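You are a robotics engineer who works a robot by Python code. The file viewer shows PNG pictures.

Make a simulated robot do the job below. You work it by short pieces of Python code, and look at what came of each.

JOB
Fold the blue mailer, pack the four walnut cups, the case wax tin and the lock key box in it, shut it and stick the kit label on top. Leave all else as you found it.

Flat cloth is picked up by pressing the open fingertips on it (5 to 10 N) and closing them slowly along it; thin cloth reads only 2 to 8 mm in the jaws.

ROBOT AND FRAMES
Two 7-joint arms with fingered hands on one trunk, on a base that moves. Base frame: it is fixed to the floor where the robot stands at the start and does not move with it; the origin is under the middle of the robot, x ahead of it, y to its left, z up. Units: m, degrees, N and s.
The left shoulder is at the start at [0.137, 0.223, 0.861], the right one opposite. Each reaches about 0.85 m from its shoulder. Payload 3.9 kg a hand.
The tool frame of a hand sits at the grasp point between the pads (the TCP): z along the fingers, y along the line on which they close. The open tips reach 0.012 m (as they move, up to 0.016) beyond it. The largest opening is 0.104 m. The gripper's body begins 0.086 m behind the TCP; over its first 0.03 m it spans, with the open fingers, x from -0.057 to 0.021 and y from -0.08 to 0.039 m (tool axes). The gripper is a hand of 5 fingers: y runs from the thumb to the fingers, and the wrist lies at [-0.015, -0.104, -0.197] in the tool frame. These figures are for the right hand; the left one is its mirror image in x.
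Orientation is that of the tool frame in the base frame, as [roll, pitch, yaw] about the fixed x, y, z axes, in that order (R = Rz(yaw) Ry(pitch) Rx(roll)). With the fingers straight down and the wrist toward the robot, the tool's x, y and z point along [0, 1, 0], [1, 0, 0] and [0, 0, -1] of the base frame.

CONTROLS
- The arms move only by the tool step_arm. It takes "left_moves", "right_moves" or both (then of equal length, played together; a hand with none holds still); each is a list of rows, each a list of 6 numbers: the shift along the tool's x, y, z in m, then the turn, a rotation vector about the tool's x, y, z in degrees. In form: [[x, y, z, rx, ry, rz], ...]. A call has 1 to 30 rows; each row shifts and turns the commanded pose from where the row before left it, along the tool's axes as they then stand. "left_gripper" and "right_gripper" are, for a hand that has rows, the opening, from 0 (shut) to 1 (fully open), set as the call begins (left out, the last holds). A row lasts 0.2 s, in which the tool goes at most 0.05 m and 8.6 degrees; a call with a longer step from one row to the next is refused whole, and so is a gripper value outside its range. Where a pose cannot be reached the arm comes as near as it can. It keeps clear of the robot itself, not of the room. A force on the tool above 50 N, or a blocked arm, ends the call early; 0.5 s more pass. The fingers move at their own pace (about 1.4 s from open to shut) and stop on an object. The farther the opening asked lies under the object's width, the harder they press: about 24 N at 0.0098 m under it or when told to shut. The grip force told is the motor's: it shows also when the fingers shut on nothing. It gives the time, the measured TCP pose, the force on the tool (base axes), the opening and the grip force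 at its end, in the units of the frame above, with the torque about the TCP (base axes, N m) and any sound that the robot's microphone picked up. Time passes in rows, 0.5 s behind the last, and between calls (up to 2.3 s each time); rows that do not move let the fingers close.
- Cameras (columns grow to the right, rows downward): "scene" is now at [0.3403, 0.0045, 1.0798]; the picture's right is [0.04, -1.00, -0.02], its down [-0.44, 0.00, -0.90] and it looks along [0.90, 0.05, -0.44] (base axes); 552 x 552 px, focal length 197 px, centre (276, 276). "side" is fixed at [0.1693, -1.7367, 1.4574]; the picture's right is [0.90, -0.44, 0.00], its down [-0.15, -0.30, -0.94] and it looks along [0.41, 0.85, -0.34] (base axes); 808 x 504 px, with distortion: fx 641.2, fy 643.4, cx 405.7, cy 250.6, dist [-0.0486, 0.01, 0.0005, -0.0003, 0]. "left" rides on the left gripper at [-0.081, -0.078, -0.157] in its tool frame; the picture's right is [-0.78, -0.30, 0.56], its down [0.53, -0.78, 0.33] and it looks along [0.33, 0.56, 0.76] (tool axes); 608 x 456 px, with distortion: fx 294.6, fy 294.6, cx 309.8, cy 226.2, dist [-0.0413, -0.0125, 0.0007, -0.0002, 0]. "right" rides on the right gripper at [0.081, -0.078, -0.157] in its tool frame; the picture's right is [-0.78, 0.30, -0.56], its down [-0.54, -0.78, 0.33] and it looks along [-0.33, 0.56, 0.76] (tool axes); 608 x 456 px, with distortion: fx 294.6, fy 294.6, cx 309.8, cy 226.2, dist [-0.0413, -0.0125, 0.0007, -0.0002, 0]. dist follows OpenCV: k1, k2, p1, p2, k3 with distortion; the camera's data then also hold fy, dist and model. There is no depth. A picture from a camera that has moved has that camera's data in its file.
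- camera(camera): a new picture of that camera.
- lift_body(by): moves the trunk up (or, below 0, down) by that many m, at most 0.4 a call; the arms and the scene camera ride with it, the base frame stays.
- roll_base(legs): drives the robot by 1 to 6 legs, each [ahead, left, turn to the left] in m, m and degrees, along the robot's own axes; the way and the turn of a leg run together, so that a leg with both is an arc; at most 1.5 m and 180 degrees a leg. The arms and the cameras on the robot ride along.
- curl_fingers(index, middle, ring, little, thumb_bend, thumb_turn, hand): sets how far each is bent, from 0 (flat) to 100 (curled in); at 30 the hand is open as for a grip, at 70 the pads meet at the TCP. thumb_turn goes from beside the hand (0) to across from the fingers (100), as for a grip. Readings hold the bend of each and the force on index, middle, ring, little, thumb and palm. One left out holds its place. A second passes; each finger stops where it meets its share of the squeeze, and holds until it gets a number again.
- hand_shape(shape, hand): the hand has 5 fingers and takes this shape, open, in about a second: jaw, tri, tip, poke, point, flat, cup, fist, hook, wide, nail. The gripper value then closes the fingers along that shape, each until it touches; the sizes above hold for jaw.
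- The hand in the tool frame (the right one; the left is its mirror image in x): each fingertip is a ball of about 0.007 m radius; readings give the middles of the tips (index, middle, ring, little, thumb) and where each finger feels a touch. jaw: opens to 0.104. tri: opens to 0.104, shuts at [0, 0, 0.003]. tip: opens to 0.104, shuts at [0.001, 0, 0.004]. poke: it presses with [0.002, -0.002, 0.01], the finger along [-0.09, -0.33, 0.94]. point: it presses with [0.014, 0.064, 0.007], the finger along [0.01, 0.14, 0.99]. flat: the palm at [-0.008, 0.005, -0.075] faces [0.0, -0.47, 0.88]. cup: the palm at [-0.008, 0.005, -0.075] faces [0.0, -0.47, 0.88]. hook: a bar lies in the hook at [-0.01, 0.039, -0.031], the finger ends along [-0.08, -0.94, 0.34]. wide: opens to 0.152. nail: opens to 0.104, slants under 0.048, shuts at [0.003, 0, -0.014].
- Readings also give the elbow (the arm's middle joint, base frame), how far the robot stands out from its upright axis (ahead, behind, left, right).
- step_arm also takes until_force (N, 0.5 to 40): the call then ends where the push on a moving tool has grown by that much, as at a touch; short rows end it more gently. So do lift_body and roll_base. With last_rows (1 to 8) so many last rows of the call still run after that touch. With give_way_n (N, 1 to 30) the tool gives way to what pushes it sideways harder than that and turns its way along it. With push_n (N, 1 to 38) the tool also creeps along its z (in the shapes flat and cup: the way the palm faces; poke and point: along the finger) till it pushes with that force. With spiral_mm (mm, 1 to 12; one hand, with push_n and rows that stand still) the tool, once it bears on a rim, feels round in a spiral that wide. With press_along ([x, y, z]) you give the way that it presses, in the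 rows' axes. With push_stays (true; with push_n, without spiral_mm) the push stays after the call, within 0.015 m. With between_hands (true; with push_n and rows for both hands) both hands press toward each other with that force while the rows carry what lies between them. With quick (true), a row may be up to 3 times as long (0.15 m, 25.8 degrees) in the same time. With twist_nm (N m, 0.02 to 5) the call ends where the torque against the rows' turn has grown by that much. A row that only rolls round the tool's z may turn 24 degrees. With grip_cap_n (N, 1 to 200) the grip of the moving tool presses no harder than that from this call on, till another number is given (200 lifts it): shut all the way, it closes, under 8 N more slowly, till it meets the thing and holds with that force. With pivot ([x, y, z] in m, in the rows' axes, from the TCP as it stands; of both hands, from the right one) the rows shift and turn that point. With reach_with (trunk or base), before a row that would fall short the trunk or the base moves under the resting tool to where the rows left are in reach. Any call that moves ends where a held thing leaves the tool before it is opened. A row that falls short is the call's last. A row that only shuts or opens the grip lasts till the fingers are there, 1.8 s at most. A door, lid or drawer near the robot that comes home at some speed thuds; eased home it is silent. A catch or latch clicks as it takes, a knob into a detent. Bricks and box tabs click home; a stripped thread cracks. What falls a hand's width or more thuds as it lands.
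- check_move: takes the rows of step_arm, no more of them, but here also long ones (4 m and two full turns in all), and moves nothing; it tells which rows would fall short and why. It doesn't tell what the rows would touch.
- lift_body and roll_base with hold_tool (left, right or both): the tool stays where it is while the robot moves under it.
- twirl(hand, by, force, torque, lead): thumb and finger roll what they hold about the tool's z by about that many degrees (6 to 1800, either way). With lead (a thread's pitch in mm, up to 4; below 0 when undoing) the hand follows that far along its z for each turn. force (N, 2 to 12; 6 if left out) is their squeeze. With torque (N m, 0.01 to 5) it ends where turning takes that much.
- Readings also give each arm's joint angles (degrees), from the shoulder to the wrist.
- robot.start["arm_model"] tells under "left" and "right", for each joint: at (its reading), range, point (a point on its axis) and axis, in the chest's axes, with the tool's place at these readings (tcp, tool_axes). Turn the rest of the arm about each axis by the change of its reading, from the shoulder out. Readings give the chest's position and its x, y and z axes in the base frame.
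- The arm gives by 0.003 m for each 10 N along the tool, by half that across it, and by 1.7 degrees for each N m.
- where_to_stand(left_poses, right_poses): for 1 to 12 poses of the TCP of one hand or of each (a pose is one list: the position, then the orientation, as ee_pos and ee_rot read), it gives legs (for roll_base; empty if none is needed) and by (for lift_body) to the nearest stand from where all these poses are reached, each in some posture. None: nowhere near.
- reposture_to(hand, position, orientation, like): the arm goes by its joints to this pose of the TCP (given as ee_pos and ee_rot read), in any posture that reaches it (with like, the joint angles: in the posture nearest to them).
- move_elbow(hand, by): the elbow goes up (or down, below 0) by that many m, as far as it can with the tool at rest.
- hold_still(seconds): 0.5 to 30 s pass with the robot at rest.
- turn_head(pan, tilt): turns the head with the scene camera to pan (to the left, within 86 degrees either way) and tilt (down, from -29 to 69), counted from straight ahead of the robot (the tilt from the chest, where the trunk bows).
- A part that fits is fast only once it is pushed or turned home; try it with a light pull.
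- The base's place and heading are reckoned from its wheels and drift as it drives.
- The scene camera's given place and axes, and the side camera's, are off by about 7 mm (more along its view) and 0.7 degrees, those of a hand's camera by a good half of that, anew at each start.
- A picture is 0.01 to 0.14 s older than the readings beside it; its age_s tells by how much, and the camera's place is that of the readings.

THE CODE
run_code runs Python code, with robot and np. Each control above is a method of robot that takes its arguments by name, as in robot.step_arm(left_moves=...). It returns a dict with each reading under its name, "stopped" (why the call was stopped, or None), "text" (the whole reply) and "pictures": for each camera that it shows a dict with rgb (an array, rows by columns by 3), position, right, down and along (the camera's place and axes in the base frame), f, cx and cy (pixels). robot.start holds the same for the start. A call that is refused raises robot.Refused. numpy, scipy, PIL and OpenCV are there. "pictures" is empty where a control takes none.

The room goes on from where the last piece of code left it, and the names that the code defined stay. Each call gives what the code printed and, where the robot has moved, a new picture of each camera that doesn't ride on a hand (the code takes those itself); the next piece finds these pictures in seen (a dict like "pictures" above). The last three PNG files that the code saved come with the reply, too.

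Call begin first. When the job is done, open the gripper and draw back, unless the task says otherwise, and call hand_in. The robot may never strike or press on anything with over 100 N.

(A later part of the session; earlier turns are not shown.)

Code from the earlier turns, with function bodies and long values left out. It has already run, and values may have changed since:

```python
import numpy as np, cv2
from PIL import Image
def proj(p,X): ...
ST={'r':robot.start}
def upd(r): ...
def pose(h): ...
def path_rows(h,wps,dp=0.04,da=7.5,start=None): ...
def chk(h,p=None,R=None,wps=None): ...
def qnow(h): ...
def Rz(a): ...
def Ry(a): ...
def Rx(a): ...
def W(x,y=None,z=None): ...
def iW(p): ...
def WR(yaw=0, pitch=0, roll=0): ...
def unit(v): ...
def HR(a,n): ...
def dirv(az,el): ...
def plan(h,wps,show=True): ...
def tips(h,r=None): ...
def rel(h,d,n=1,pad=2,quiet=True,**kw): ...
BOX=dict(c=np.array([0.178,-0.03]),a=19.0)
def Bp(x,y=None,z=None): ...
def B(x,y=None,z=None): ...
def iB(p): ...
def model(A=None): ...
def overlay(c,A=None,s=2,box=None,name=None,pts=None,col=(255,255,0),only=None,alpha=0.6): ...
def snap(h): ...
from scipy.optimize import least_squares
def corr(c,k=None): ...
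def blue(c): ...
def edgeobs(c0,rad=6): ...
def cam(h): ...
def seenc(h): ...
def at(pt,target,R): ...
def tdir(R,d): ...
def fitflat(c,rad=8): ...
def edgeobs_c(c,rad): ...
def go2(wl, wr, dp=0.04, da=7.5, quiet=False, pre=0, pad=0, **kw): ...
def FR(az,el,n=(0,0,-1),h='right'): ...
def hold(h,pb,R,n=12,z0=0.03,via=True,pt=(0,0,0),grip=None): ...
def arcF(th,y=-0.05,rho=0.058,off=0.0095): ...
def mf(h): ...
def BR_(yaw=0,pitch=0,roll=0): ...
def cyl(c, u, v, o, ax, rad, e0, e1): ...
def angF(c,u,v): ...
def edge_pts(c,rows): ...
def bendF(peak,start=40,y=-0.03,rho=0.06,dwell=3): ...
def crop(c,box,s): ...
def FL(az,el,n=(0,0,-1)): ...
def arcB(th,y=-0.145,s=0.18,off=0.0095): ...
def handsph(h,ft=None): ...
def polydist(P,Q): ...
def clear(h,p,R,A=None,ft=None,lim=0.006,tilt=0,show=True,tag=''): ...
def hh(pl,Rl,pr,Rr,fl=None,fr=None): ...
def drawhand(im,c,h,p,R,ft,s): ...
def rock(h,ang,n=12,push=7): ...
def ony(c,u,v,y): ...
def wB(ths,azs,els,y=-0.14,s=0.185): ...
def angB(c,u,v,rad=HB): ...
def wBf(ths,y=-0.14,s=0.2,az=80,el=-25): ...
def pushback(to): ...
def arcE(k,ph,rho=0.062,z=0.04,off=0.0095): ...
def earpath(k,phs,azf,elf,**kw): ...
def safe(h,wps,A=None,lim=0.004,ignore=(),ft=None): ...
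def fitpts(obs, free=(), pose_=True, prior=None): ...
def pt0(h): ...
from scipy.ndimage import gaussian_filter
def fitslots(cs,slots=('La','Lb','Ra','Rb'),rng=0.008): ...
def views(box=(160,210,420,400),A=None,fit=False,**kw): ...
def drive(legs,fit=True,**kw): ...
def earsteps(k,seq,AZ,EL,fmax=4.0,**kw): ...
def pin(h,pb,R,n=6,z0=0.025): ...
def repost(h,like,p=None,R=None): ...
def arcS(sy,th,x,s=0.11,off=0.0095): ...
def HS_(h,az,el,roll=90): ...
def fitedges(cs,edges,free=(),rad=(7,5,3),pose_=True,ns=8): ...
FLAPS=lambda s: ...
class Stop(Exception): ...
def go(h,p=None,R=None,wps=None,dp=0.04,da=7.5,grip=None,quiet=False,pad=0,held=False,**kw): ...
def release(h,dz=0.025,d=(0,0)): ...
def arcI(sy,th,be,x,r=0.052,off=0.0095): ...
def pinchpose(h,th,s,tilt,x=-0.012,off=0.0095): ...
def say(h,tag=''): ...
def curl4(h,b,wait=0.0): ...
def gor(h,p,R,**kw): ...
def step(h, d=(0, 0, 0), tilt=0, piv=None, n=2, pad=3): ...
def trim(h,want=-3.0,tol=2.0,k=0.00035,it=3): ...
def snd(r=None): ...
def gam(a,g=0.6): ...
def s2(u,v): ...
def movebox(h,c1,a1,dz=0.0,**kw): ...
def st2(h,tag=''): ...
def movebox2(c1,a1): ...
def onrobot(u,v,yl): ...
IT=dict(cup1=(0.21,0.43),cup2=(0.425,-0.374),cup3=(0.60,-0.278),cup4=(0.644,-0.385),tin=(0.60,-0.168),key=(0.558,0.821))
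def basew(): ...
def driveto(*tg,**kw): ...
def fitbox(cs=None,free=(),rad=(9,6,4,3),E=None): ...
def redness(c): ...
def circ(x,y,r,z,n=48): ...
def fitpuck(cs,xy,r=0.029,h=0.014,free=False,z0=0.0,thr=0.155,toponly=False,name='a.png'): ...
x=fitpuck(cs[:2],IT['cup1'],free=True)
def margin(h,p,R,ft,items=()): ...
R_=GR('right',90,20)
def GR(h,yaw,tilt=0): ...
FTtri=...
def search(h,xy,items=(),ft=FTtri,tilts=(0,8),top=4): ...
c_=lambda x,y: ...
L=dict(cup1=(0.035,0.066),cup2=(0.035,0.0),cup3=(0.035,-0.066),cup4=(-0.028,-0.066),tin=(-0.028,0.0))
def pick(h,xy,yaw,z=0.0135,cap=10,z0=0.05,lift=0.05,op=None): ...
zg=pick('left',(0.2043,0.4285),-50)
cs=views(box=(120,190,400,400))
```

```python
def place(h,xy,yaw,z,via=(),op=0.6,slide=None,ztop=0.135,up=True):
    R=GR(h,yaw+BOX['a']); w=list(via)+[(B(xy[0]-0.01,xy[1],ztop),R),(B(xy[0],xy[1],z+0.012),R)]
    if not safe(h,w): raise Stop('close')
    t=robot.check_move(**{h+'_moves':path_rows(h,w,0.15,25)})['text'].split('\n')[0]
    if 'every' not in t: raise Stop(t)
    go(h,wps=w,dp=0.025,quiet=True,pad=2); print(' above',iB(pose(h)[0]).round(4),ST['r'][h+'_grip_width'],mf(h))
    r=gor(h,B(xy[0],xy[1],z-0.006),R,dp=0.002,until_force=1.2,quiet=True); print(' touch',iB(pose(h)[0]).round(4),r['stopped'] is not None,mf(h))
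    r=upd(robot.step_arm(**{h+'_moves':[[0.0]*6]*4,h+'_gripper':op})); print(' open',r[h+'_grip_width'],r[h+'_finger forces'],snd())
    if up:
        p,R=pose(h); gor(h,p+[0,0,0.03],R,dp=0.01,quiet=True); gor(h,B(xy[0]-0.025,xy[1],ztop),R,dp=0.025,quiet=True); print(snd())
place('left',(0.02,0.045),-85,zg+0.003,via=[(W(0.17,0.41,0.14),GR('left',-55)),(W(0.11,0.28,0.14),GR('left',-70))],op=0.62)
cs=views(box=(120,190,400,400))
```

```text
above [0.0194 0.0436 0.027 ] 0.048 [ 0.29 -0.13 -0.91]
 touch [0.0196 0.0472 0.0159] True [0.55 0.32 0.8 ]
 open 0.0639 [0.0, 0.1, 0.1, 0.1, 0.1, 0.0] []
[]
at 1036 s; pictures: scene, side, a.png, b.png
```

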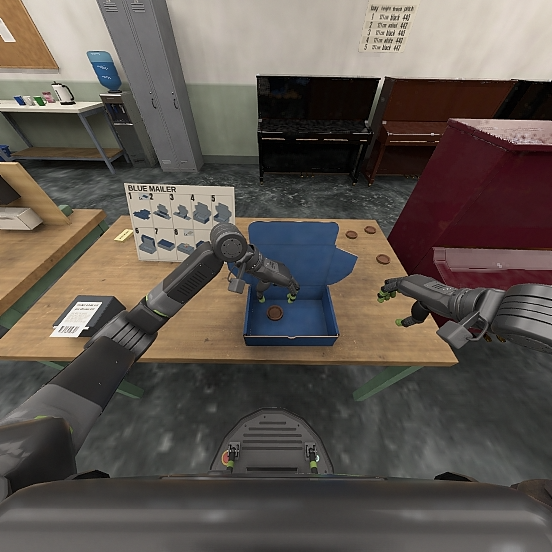

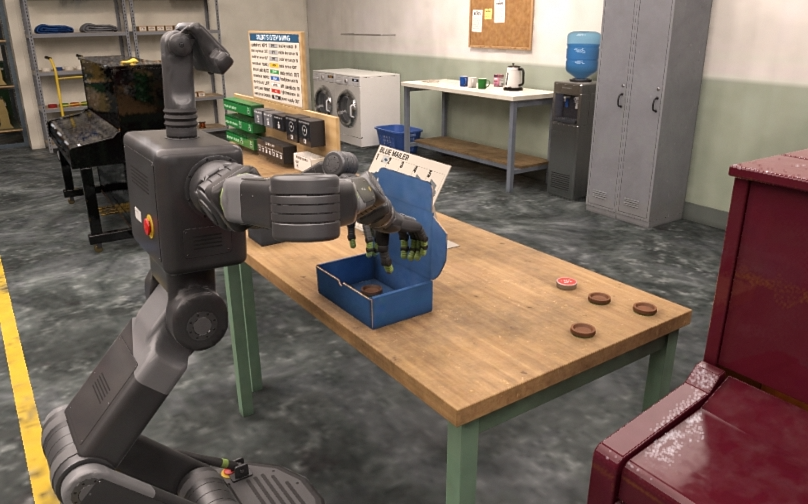

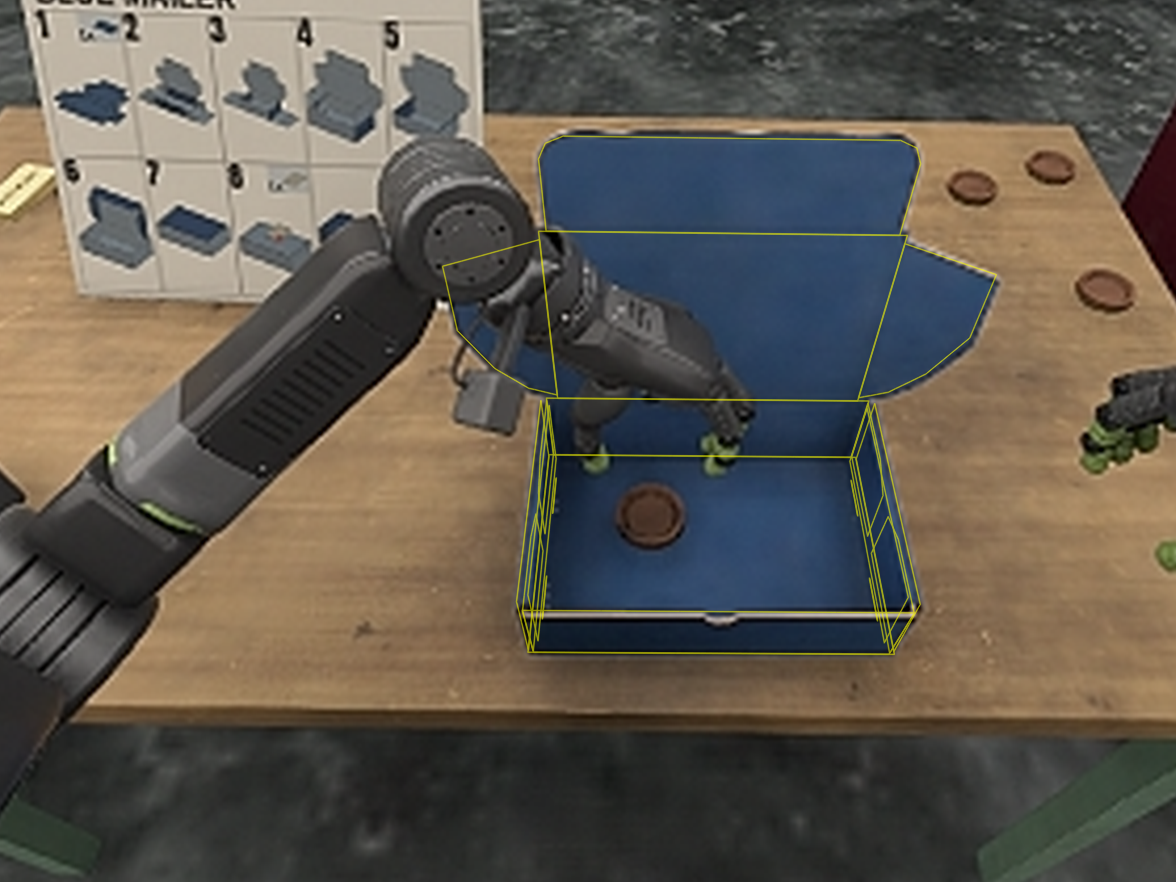

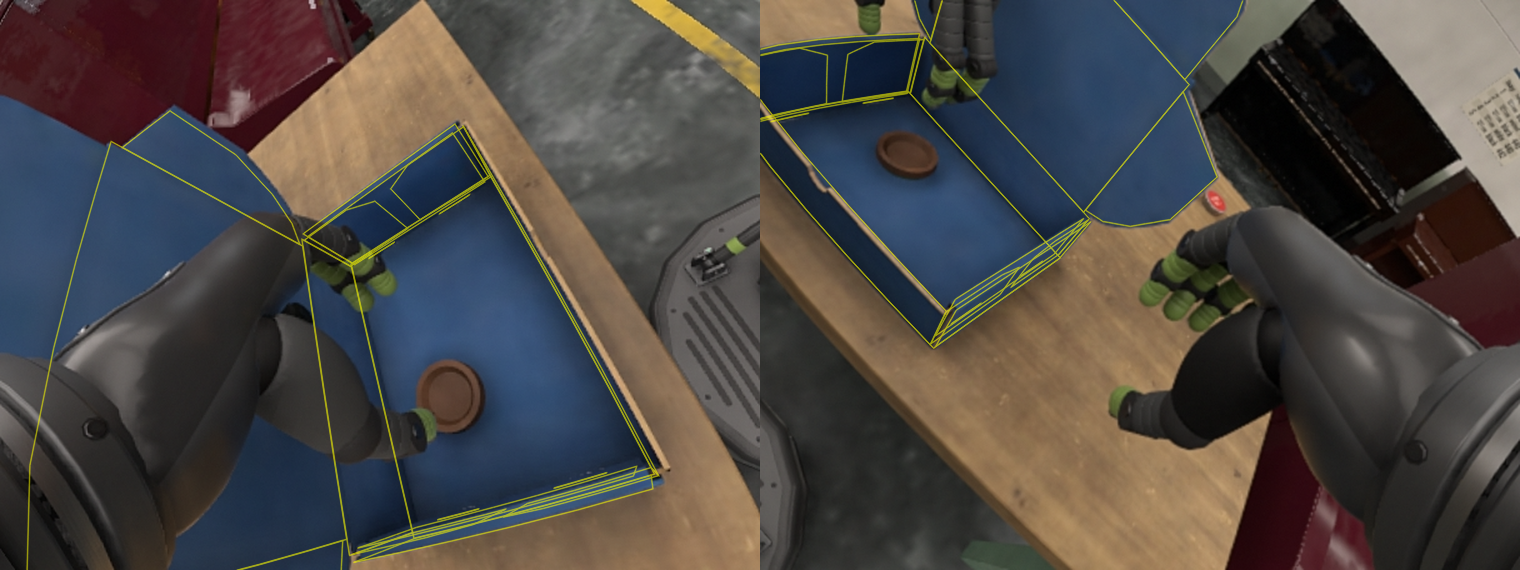

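```python
def RB(a,l,z):
    b=basew(); return W(np.r_[b[:2],0]+Rz(b[2])@[a,l,z])
def RR(yaw,pitch=0): return WR(basew()[2]+yaw,pitch)
x=fitpuck([cam('scene'),cam('left'),cam('right')],(0.143,0.097),r=0.026,h=0.013,free=True,z0=0.003,thr=0.05,name=None); print(iB(W(x[0],x[1],0)))
go2([(W(0.07,0.25,0.16),GR('left',-60)),(RB(0.36,0.33,0.2),RR(-25,10))],[(RB(0.37,-0.38,0.19),RR(15,5)),(RB(0.40,-0.45,0.17),RR(0,0))],quiet=True)
print(qnow('left'),qnow('right'))
if qnow('right')[1]>70:
    upd(robot.move_elbow(hand='right',by=-0.15)); print(qnow('right'),iW(ST['r']['right_elbow']))
upd(robot.hand_shape(shape='tri',hand='right'))
driveto((-0.24,-0.06,0),(-0.24,-0.06,30))
upd(robot.turn_head(pan=-30,tilt=45))
print(iW(pose('right')[0]),iW(pose('left')[0]))
cs=fitbox(); cs=views(box=(120,190,440,420))
```

```text
puck [0.1432 0.0953 0.0283 0.0114] 3 rms 0.69
[0.0205 0.0449 0.    ]
[-10.7  60.   30.9 134.5  73.9 -73.6   4. ] [ 18.9 105.7 -30.1 116.8  79.3 -37.7  30.5]
[ 144.3  100.4 -137.4  116.8   71.3  -62.2   22. ] [-0.3005 -0.4474  0.3338]
base [-0.243 -0.056 29.7  ] None []
[ 0.3267 -0.2501  0.1722] [-0.0937  0.4074  0.2007]
edges {'c': array([0.1227, 0.0499]), 'a': 0.2413207483948155} {} 96 0.85
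at 1053 s; pictures: scene, side, a.png, b.png
```

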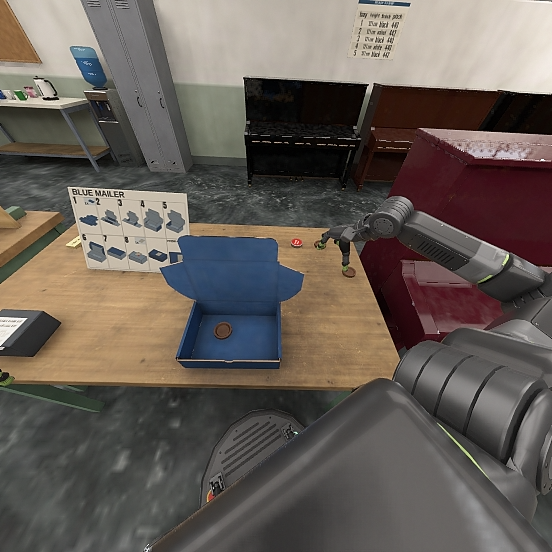

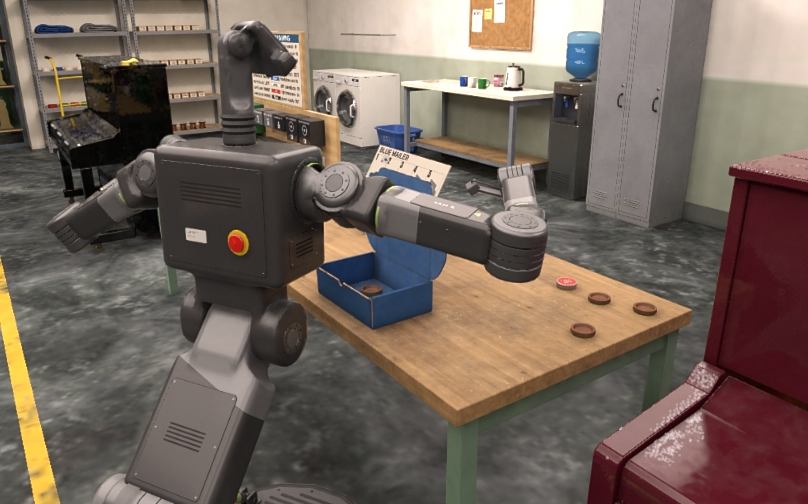

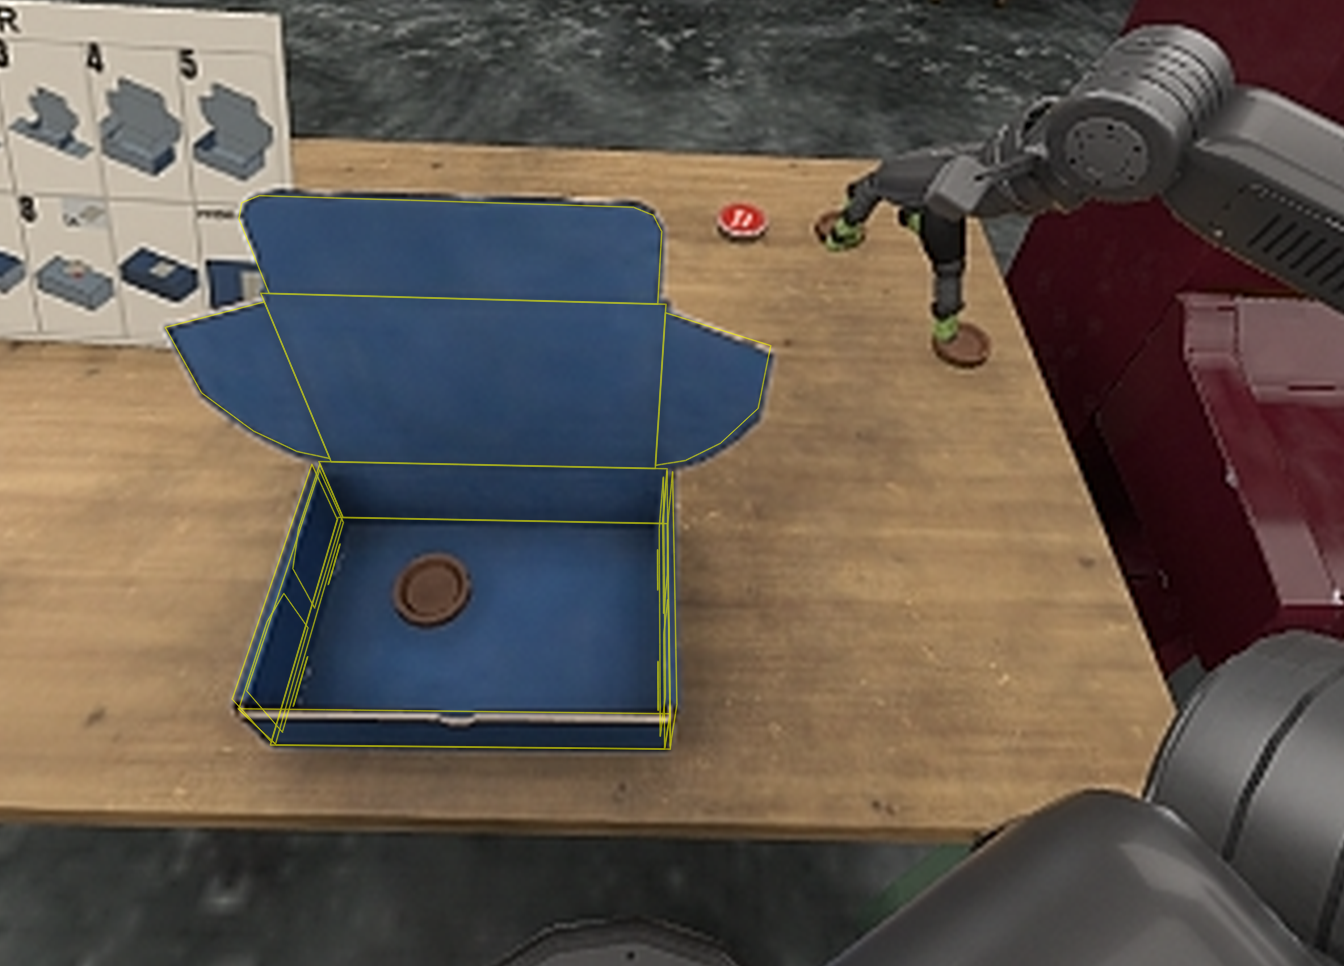

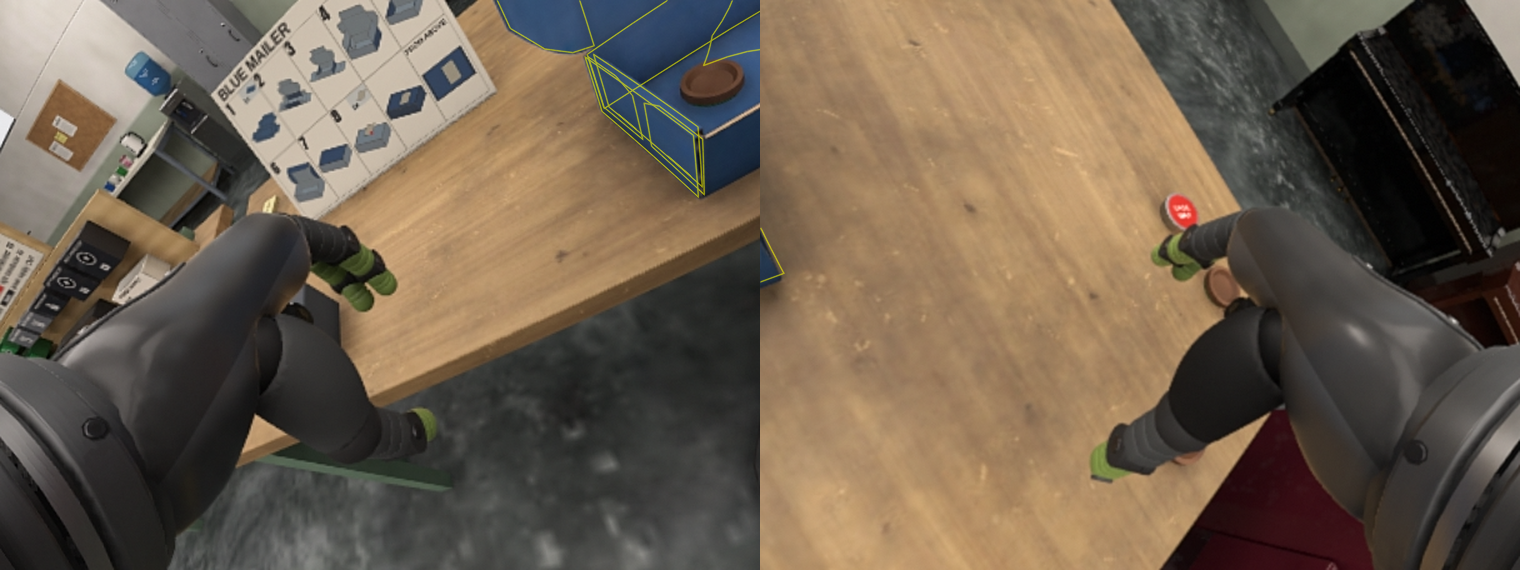

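```python
pH=W(0.41,-0.36,0.16); RH=GR('right',20)
repost('right',[45,55,-45,85,65,-75,0],pH,RH); print(snd(),iW(ST['r']['right_elbow']))
if qnow('right')[1]<85 and qnow('right')[0]<100:
    go('right',W(0.42,-0.372,0.075),RH,quiet=True,grip=0.68,pad=2); print(qnow('right'),ST['r']['right_grip_width'])
    cs=[cam('scene'),cam('right')]
    x=fitpuck(cs,IT['cup2'],r=0.0283,h=0.0114); fitpuck(cs[1:],IT['cup2'],r=0.0283,h=0.0114,name=None)
    Image.fromarray(cs[1]['rgb']).save('b.png')
```

```text
target [ 25. 100. -36.  93.  93. -39.  10.] 0.0
[ 28.4  99.2 -39.3  92.9  91.7 -40.1  10.1] None
[] [ 0.0441 -0.5229  0.4249]
at 1060 s; pictures: scene, side
```

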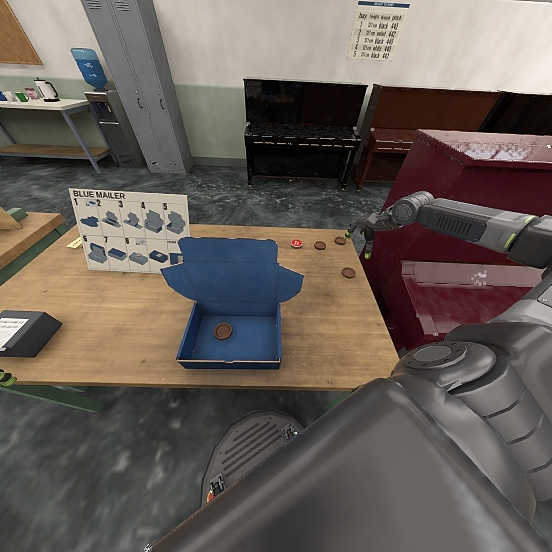

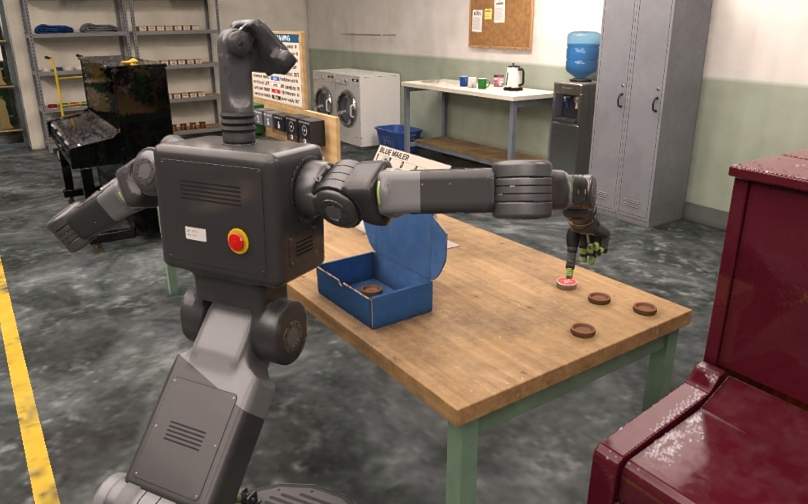

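```python
go('right',W(0.42,-0.372,0.075),RH,quiet=True,grip=0.68,pad=2); print(qnow('right'),ST['r']['right_grip_width'],iW(ST['r']['right_elbow']))
cs=[cam('scene'),cam('right')]
x=fitpuck(cs,IT['cup2'],r=0.0283,h=0.0114); x=fitpuck(cs[1:],IT['cup2'],r=0.0283,h=0.0114,name=None)
Image.fromarray(cs[1]['rgb']).save('b.png')
via=[(W(0.40,-0.36,0.10),RH),(W(0.20,-0.27,0.14),GR('right',55)),(W(0.11,-0.15,0.14),GR('right',75))]
Rp=GR('right',85); w=via+[(B(0.01,0.045,0.135),Rp),(B(0.02,0.045,0.03),Rp)]
plan('right',w); chk('right',wps=w); print(safe('right',w))
```

```text
[ 24.4  91.9 -44.4  86.1  88.2 -30.6   8.1] 0.0701 [ 0.0625 -0.5163  0.3864]
puck [ 0.4198 -0.3794  0.0283  0.0114] 2 rms 0.5
puck [ 0.4197 -0.3794  0.0283  0.0114] 1 rms 0.61
 q [ 24.  97. -44.  93.  86. -31.  14.] err 0.000 elbow [ 0.05  -0.523  0.41 ] wrist [ 0.307 -0.41   0.297]
 q [ 36. 119. -63. 131. 108. -19. -21.] err 0.000 elbow [-0.033 -0.533  0.508] wrist [ 0.152 -0.364  0.337]
 q [ 40.  98. -54. 137.  95. -39. -11.] err 0.051 elbow [ 0.038 -0.53   0.414] wrist [ 0.147 -0.26   0.33 ]
 q [ 59.  39. -61. 121.  61. -72.  16.] err 0.040 elbow [ 0.177 -0.298  0.245] wrist [ 0.138 -0.011  0.332]
 q [ 49.  40. -66. 113.  52. -60.  10.] err 0.000 elbow [ 0.151 -0.313  0.206] wrist [ 0.148 -0.011  0.227]
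right hand would fall short: row 4, 5 (row 4: joint 4 at its end (1 is at the shoulder); short by 0.039 m and 5.0 degrees; another posture of the arm reaches the last pose; with reach_with the robot looks for a place from which the rows are in reach)
right fingertips at the last pose, as now bent (base frame): [[0.747, -0.252, 0.808], [0.764, -0.252, 0.808], [0.783, -0.3, 0.867], [0.794, -0.3, 0.874], [0.761, -0.338, 0.809]]
True
at 1063 s; pictures: scene, side, a.png, b.png
```

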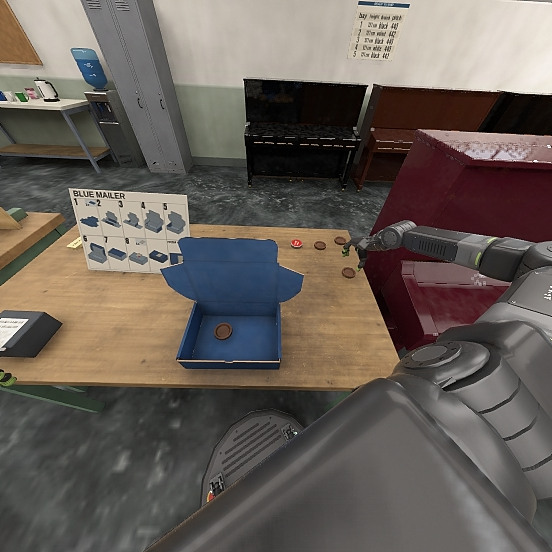

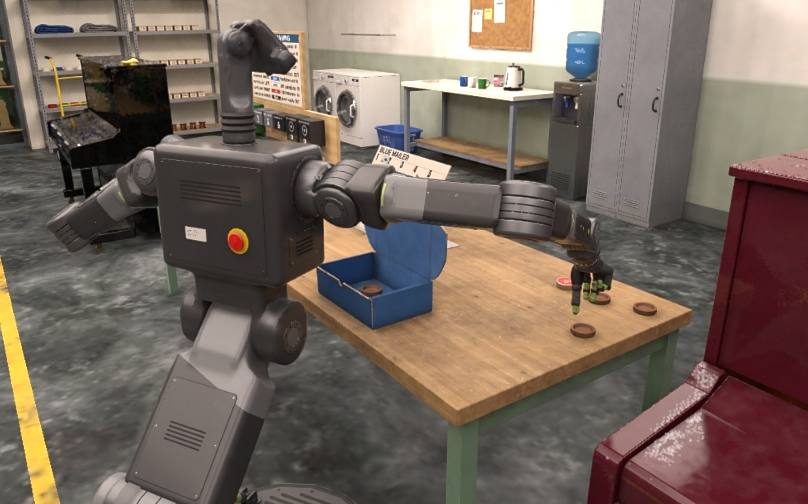

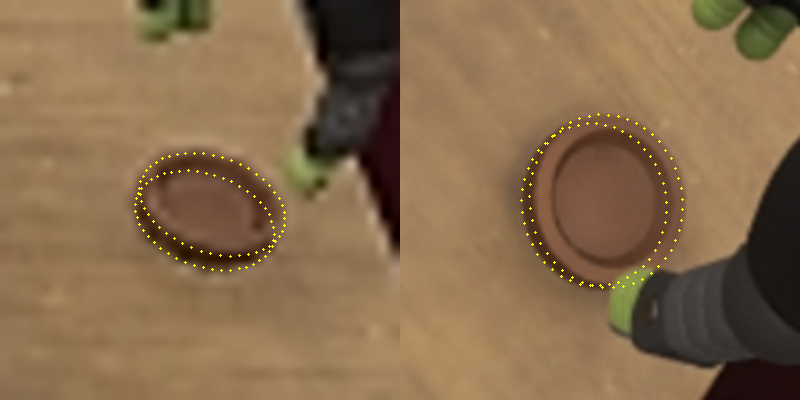

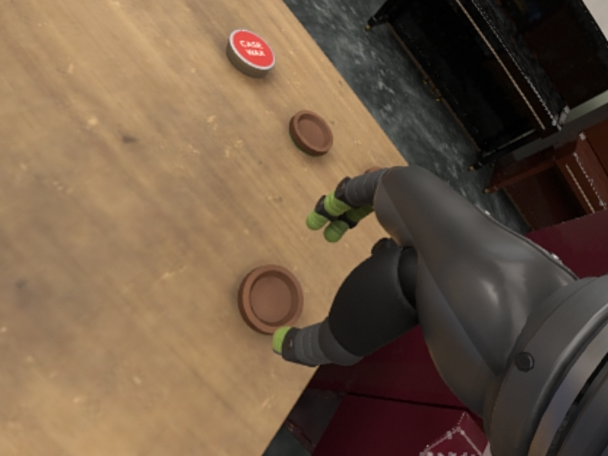

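```python
zg=pick('right',x[:2],20,op=0.73,lift=0.06)
go('right',W(0.42,-0.36,0.13),GR('right',35),quiet=True)
driveto((-0.36,-0.05,30))
cs=fitbox()
c1=fitpuck(cs[:1],Bp(0.02,0.045,0)[:2],r=0.0283,h=0.0114,z0=0.003,thr=0.05,name=None); c1b=iB(W(c1[0],c1[1],0)); print(c1b)
via=[(W(0.20,-0.27,0.14),GR('right',55)),(W(0.11,-0.15,0.14),GR('right',75))]
Rp=GR('right',85); w=via+[(B(0.01,0.045,0.135),Rp),(B(0.02,0.045,0.06),Rp)]
plan('right',w); t=chk('right',wps=w)
if 'every' in t and safe('right',w): go('right',wps=w,dp=0.025,quiet=True,pad=2); print(qnow('right'),ST['r']['right_grip_width'])
cs=views(box=(150,170,430,400))
```

```text
down [ 0.4199 -0.3786  0.0158] None [ 0.57  0.42 -0.5 ]
 grip 0.0492 [4.8, 5.1, 0.0, 0.0, 9.2, 0.1] [0.12 0.02 0.05] [0.0124 0.013  0.0128]
 lifted 0.0488 [4.7, 5.0, 0.0, 0.0, 9.2, 0.0] [-0.01  0.19  0.09] []
base [-0.361 -0.052 29.8  ] None []
edges {'c': array([0.1244, 0.0492]), 'a': -0.034874434096319226} {} 77 0.68
puck [0.1456 0.0942 0.0283 0.0114] 1 rms 0.26
[0.0211 0.045  0.    ]
 q [ 28. 102. -45. 107. 114. -35. -28.] err 0.000 elbow [-0.084 -0.524  0.44 ] wrist [ 0.152 -0.364  0.337]
 q [ 26.  90. -33. 123.  95. -46. -16.] err 0.000 elbow [-0.055 -0.513  0.382] wrist [ 0.097 -0.255  0.337]
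 q [ 54.  35. -44.  99.  67. -76.  -9.] err 0.000 elbow [ 0.05  -0.28   0.224] wrist [ 0.14  -0.011  0.332]
 q [ 48.  34. -46.  93.  64. -68. -16.] err 0.000 elbow [ 0.033 -0.284  0.197] wrist [ 0.15  -0.011  0.257]
every row is in reach
right fingertips at the last pose, as now bent (base frame): [[0.754, -0.262, 0.835], [0.771, -0.261, 0.835], [0.789, -0.295, 0.905], [0.801, -0.296, 0.909], [0.765, -0.326, 0.836]]
t=1078.9 stopped=stopped in row 25 (right hand): the held thing left the tool; the commanded pose is now the measured one
 R p=[0.7555, -0.2913, 0.9029] rot=[179.8, -0.3, -176.4] F=[-0.2, 0.4, 0.2] w=0.0233 gf=0.1 ff=[0.1, 0.0, 0.0, 0.1, 0.2, 0.1]
  right joints allow a turn about the tool's z of: [90.0, -160.0] | stopped in row 25 (right hand): the held thing left the tool; the commanded pose is now the measured one
Traceback (most recent call last):
  File "code147", line 9, in <module>
    if 'every' in t and safe('right',w): go('right',wps=w,dp=0.025,quiet=True,pad=2); print(qnow('right'),ST['r']['right_grip_width'])
                                         ~~^^^^^^^^^^^^^^^^^^^^^^^^^^^^^^^^^^^^^^^^^
  File "code84", line 15, in go
    if bad: raise Stop(r['stopped'] or 'out of reach')
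            ^^^^^^^^^^^^^^^^^^^^^^^^^^^^^^^^^^^^^^^^^^
Stop: stopped in row 25 (right hand): the held thing left the tool; the commanded pose is now the measured one
at 1079 s; pictures: scene, side
```

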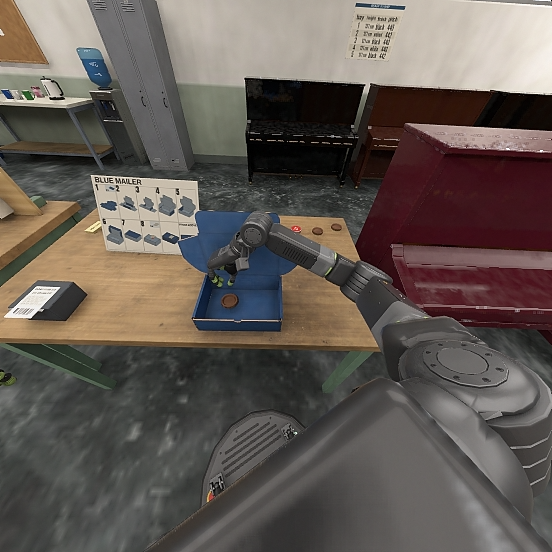

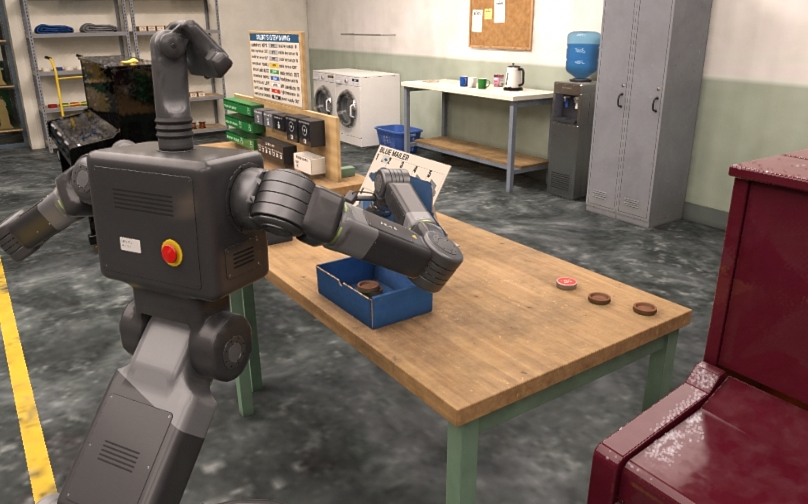

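```python
print(snd())
r=upd(robot.step_arm(right_moves=[[0.0]*6]*3,right_gripper=0.73)); print(snd())
cs=views(box=(170,230,330,350))
sd=cam('side')
a=crop(cs[0],(205,275,260,325),12); b=crop(sd,(345,265,400,315),12)
u=proj(cs[2],B(0.02,0.045,0.015))[0].astype(int); c=crop(cs[2],(u[0]-60,u[1]-60,u[0]+60,u[1]+60),5)
Image.fromarray(gam(np.hstack([a,b,c]),0.8)).save('c.png')
```

```text
['stopped in row 25 (right hand): the held thing left the tool; the commanded pose is now the measured one']
[]
at 1082 s; pictures: scene, side, a.png, b.png, c.png
```

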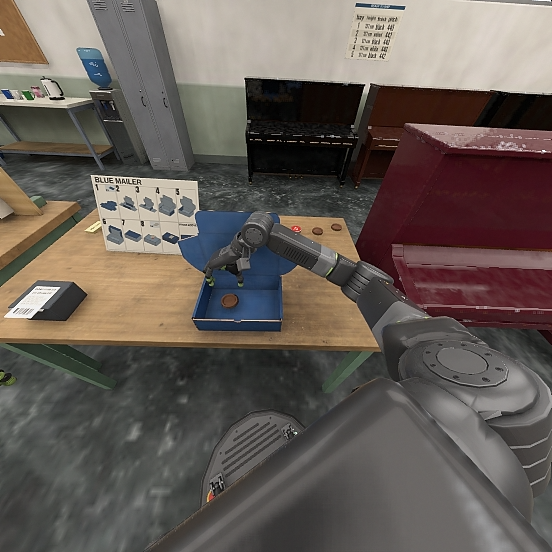

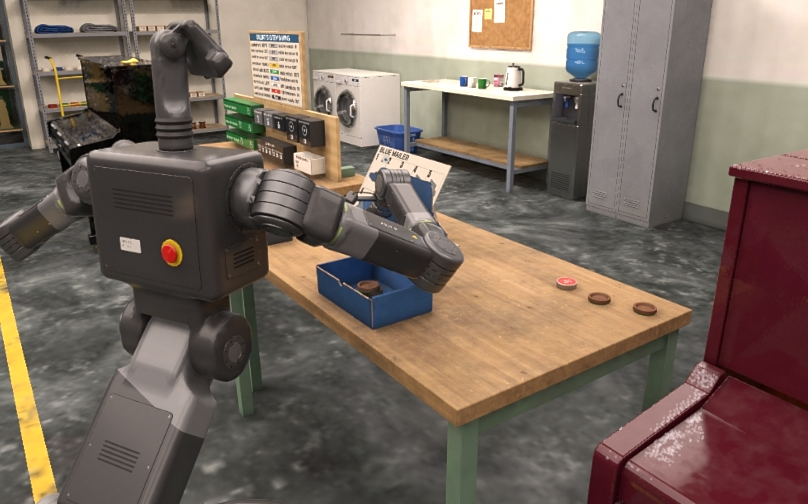

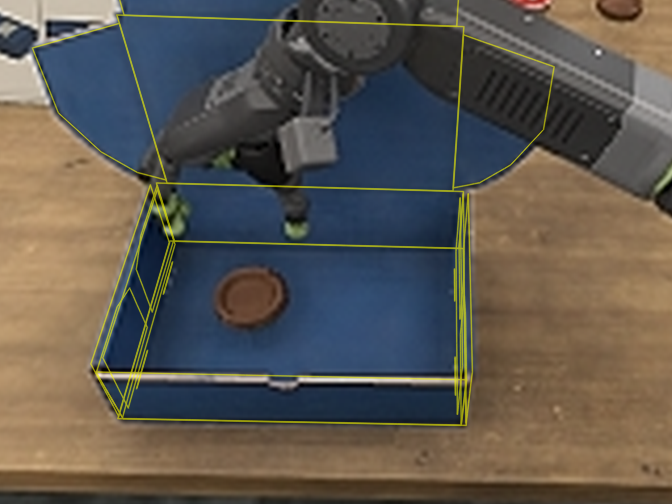

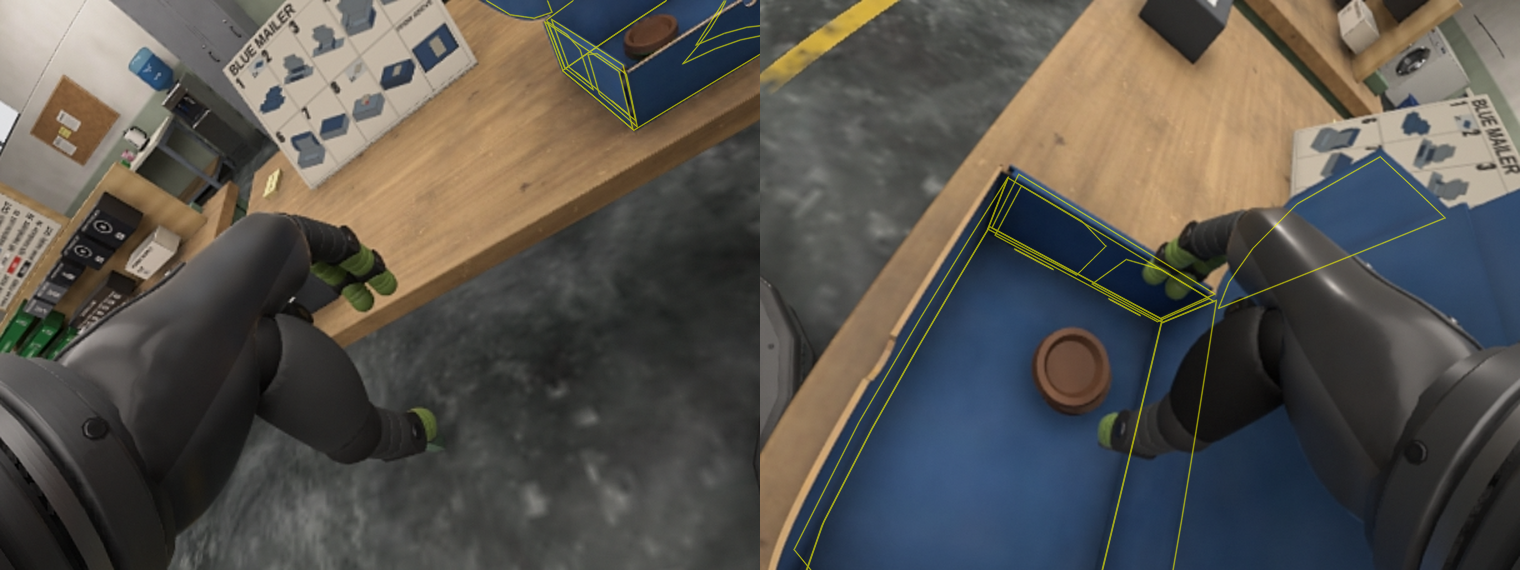

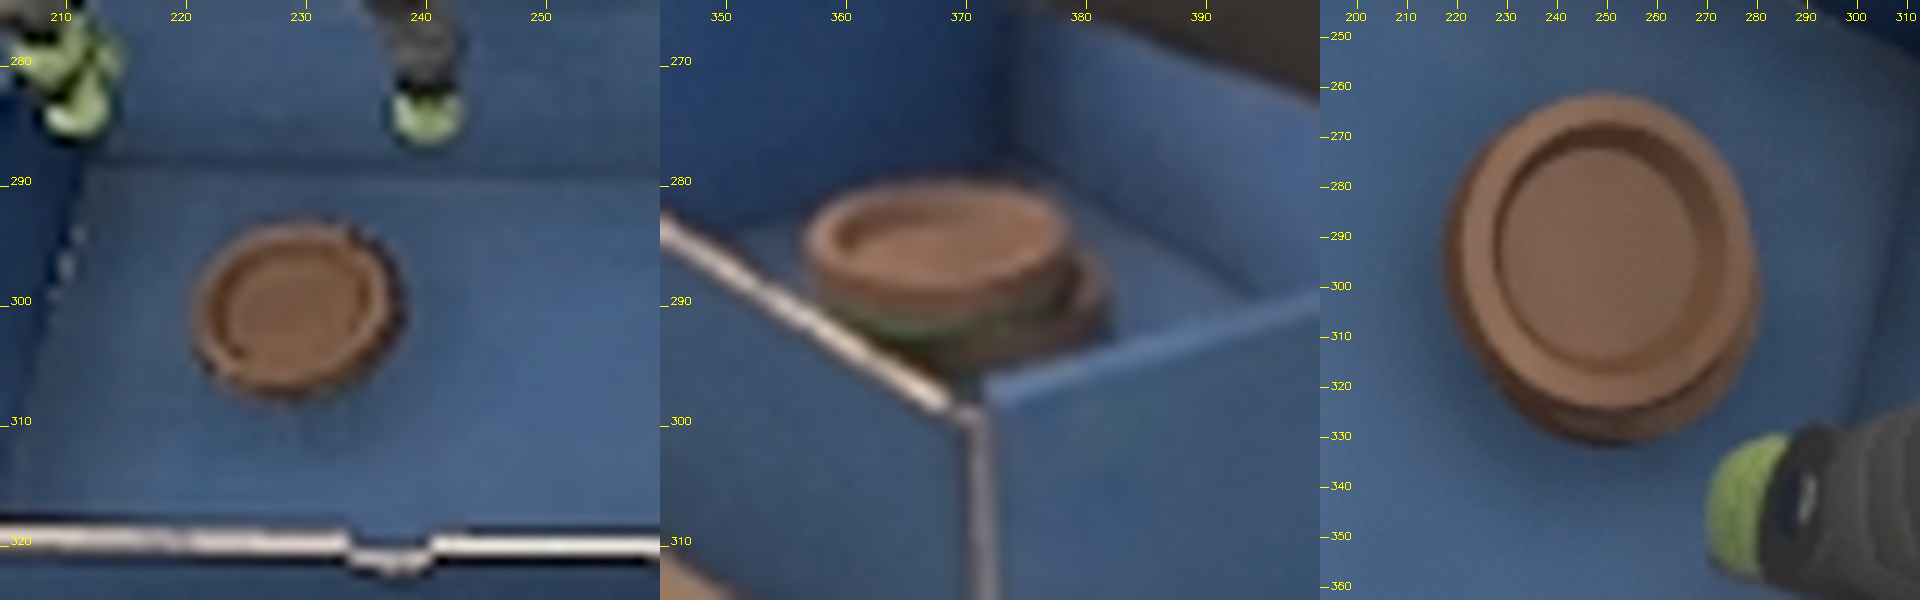

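```python
def pick(h,xy,yaw,z=0.0125,cap=10,z0=0.045,lift=0.04,op=None,zmax=0.0105):
    R=GR(h,yaw)
    go(h,W(xy[0],xy[1],z0),R,quiet=True,grip=op,pad=2)
    e=iW(pose(h)[0])[:2]-xy
    r=go(h,W(xy[0],xy[1],z+0.006),R,dp=0.005,until_force=3,quiet=True); print(' near',iW(pose(h)[0]).round(4),r['stopped'],mf(h))
    if r['stopped'] and max(r[h+'_finger forces'])>1: raise Stop('touched early')
    r=go(h,W(xy[0],xy[1],z-0.007),R,dp=0.002,until_force=2,quiet=True); print(' touch',iW(pose(h)[0]).round(4),r['stopped'] is not None,mf(h),r[h+'_finger forces'],tips(h)[[0,1,4],2].round(4))
    if tips(h)[[0,1,4],2].min()>zmax: raise Stop('too high')
    r=upd(robot.step_arm(**{h+'_moves':[[0.0]*6]*8,h+'_gripper':0.0},grip_cap_n=cap)); print(' grip',r[h+'_grip_width'],r[h+'_finger forces'],mf(h),tips(h)[[0,1,4],2].round(4))
    p,R=pose(h); r=go(h,p+[0,0,lift],R,dp=0.008,quiet=True,pad=4); print(' lifted',r[h+'_grip_width'],r[h+'_finger forces'],mf(h),snd())
    r=upd(robot.hold_still(seconds=2)); print(' held',r[h+'_grip_width'],r[h+'_finger forces'],r[h+'_fingertips'])
    return iW(p)[2]
def outR(tg):
    go('right',wps=[(B(0.0,0.03,0.14),GR('right',85)),(W(0.11,-0.15,0.14),GR('right',75)),(W(0.20,-0.28,0.14),GR('right',50)),tg],dp=0.035,quiet=True); print(qnow('right'),snd())
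outR((W(0.33,-0.29,0.10),GR('right',20)))
driveto((-0.11,-0.06,30))
chk('right',wps=[(W(0.60,-0.278,0.075),GR('right',20)),(W(0.60,-0.278,0.008),GR('right',20))])
go('right',W(0.595,-0.278,0.075),GR('right',20),quiet=True,pad=2); print(qnow('right'))
cs=[cam('scene'),cam('right')]
x=fitpuck(cs,IT['cup3'],r=0.0283,h=0.0125); x=fitpuck(cs[1:],IT['cup3'],r=0.0283,h=0.0125,name=None)
Image.fromarray(cs[1]['rgb']).save('b.png')
```

```text
[ 25.5  76.2 -24.2  86.7  68.1 -52.7  15.3] []
base [-0.115 -0.062 29.7  ] None []
every row is in reach
right fingertips at the last pose, as now bent (base frame): [[1.302, -0.562, 0.785], [1.31, -0.577, 0.785], [1.272, -0.617, 0.845], [1.277, -0.627, 0.85], [1.226, -0.613, 0.786]]
[ 30.8  68.1 -26.4  81.6  61.9 -54.5  13.9]
puck [ 0.5935 -0.2835  0.0283  0.0125] 2 rms 0.58
puck [ 0.5935 -0.2835  0.0283  0.0125] 1 rms 0.75
at 1089 s; pictures: scene, side, a.png, b.png
```

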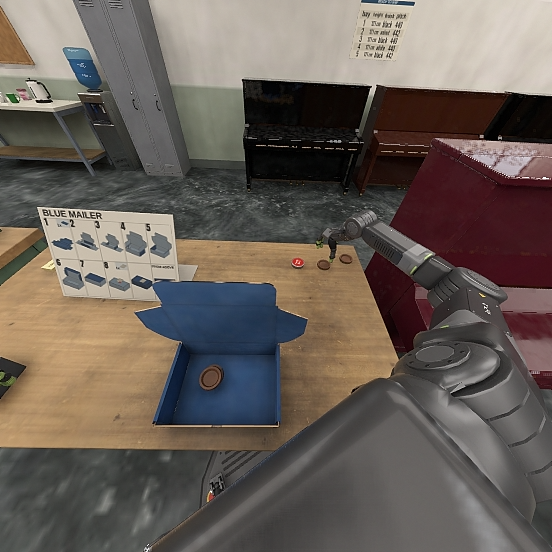

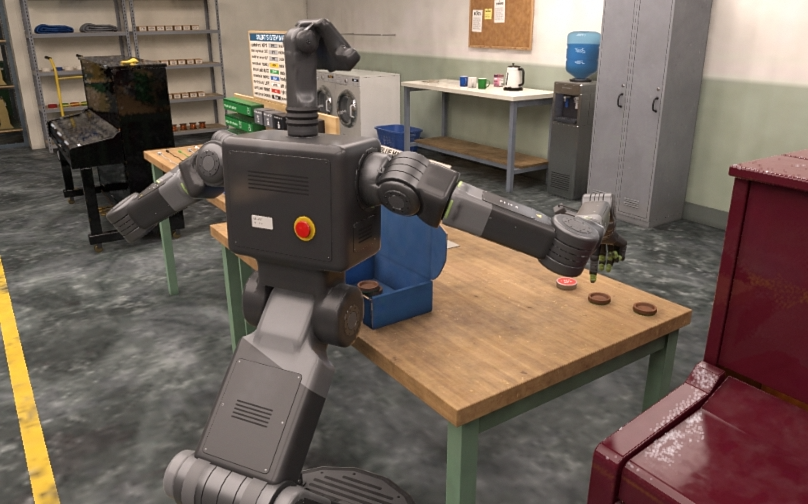

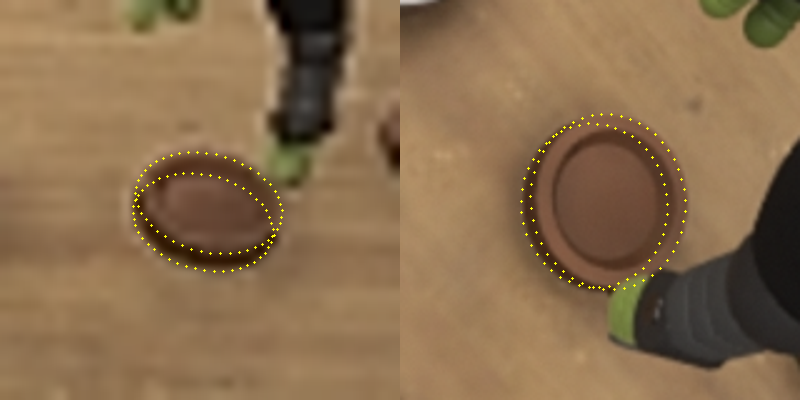

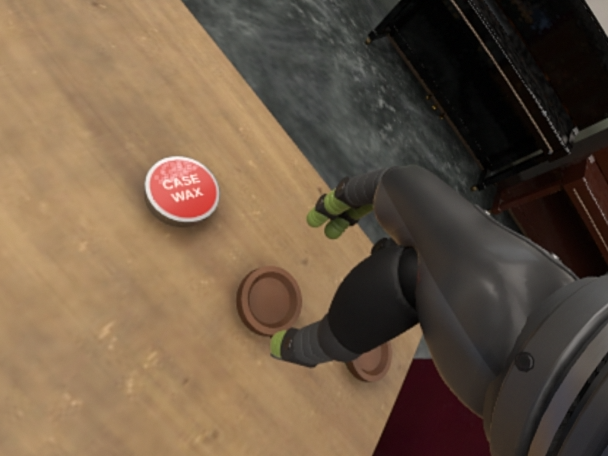

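```python
zg=pick('right',x[:2],20,op=0.73)
c=cam('right'); p=iW(pose('right')[0]); print(p)
xx=fitpuck([c],p[:2],r=0.0283,h=0.0125,z0=p[2]-zg,name='a.png')
Image.fromarray(crop(c,(200,170,400,370),4)).save('b.png')
```

```text
near [ 0.5938 -0.2819  0.0175] None [ 0.04 -0.41  0.2 ]
 touch [ 0.5921 -0.2813  0.0127] True [0.51 0.02 0.5 ] [0.0, 0.5, 0.0, 0.1, 0.0, 0.1] [0.0078 0.009  0.0096]
 grip 0.042 [7.0, 3.9, 0.0, 0.0, 10.2, 0.1] [0.39 0.15 1.39] [0.0073 0.0073 0.0088]
 lifted 0.0415 [5.5, 3.8, 0.0, 0.1, 9.5, 0.0] [-0.3  -0.18  0.07] []
 held 0.0415 [5.5, 3.8, 0.0, 0.1, 9.5, 0.1] [[0.0099, 0.0209, 0.0044], [-0.0086, 0.0275, 0.0045], [-0.0252, -0.004, -0.0659], [-0.0378, -0.0056, -0.0713], [0.0, -0.0369, 0.0031]]
[ 0.5948 -0.2824  0.0509]
puck [ 0.5908 -0.2872  0.0248  0.0125] 1 rms 4.82
at 1101 s; pictures: scene, side, a.png, b.png
```

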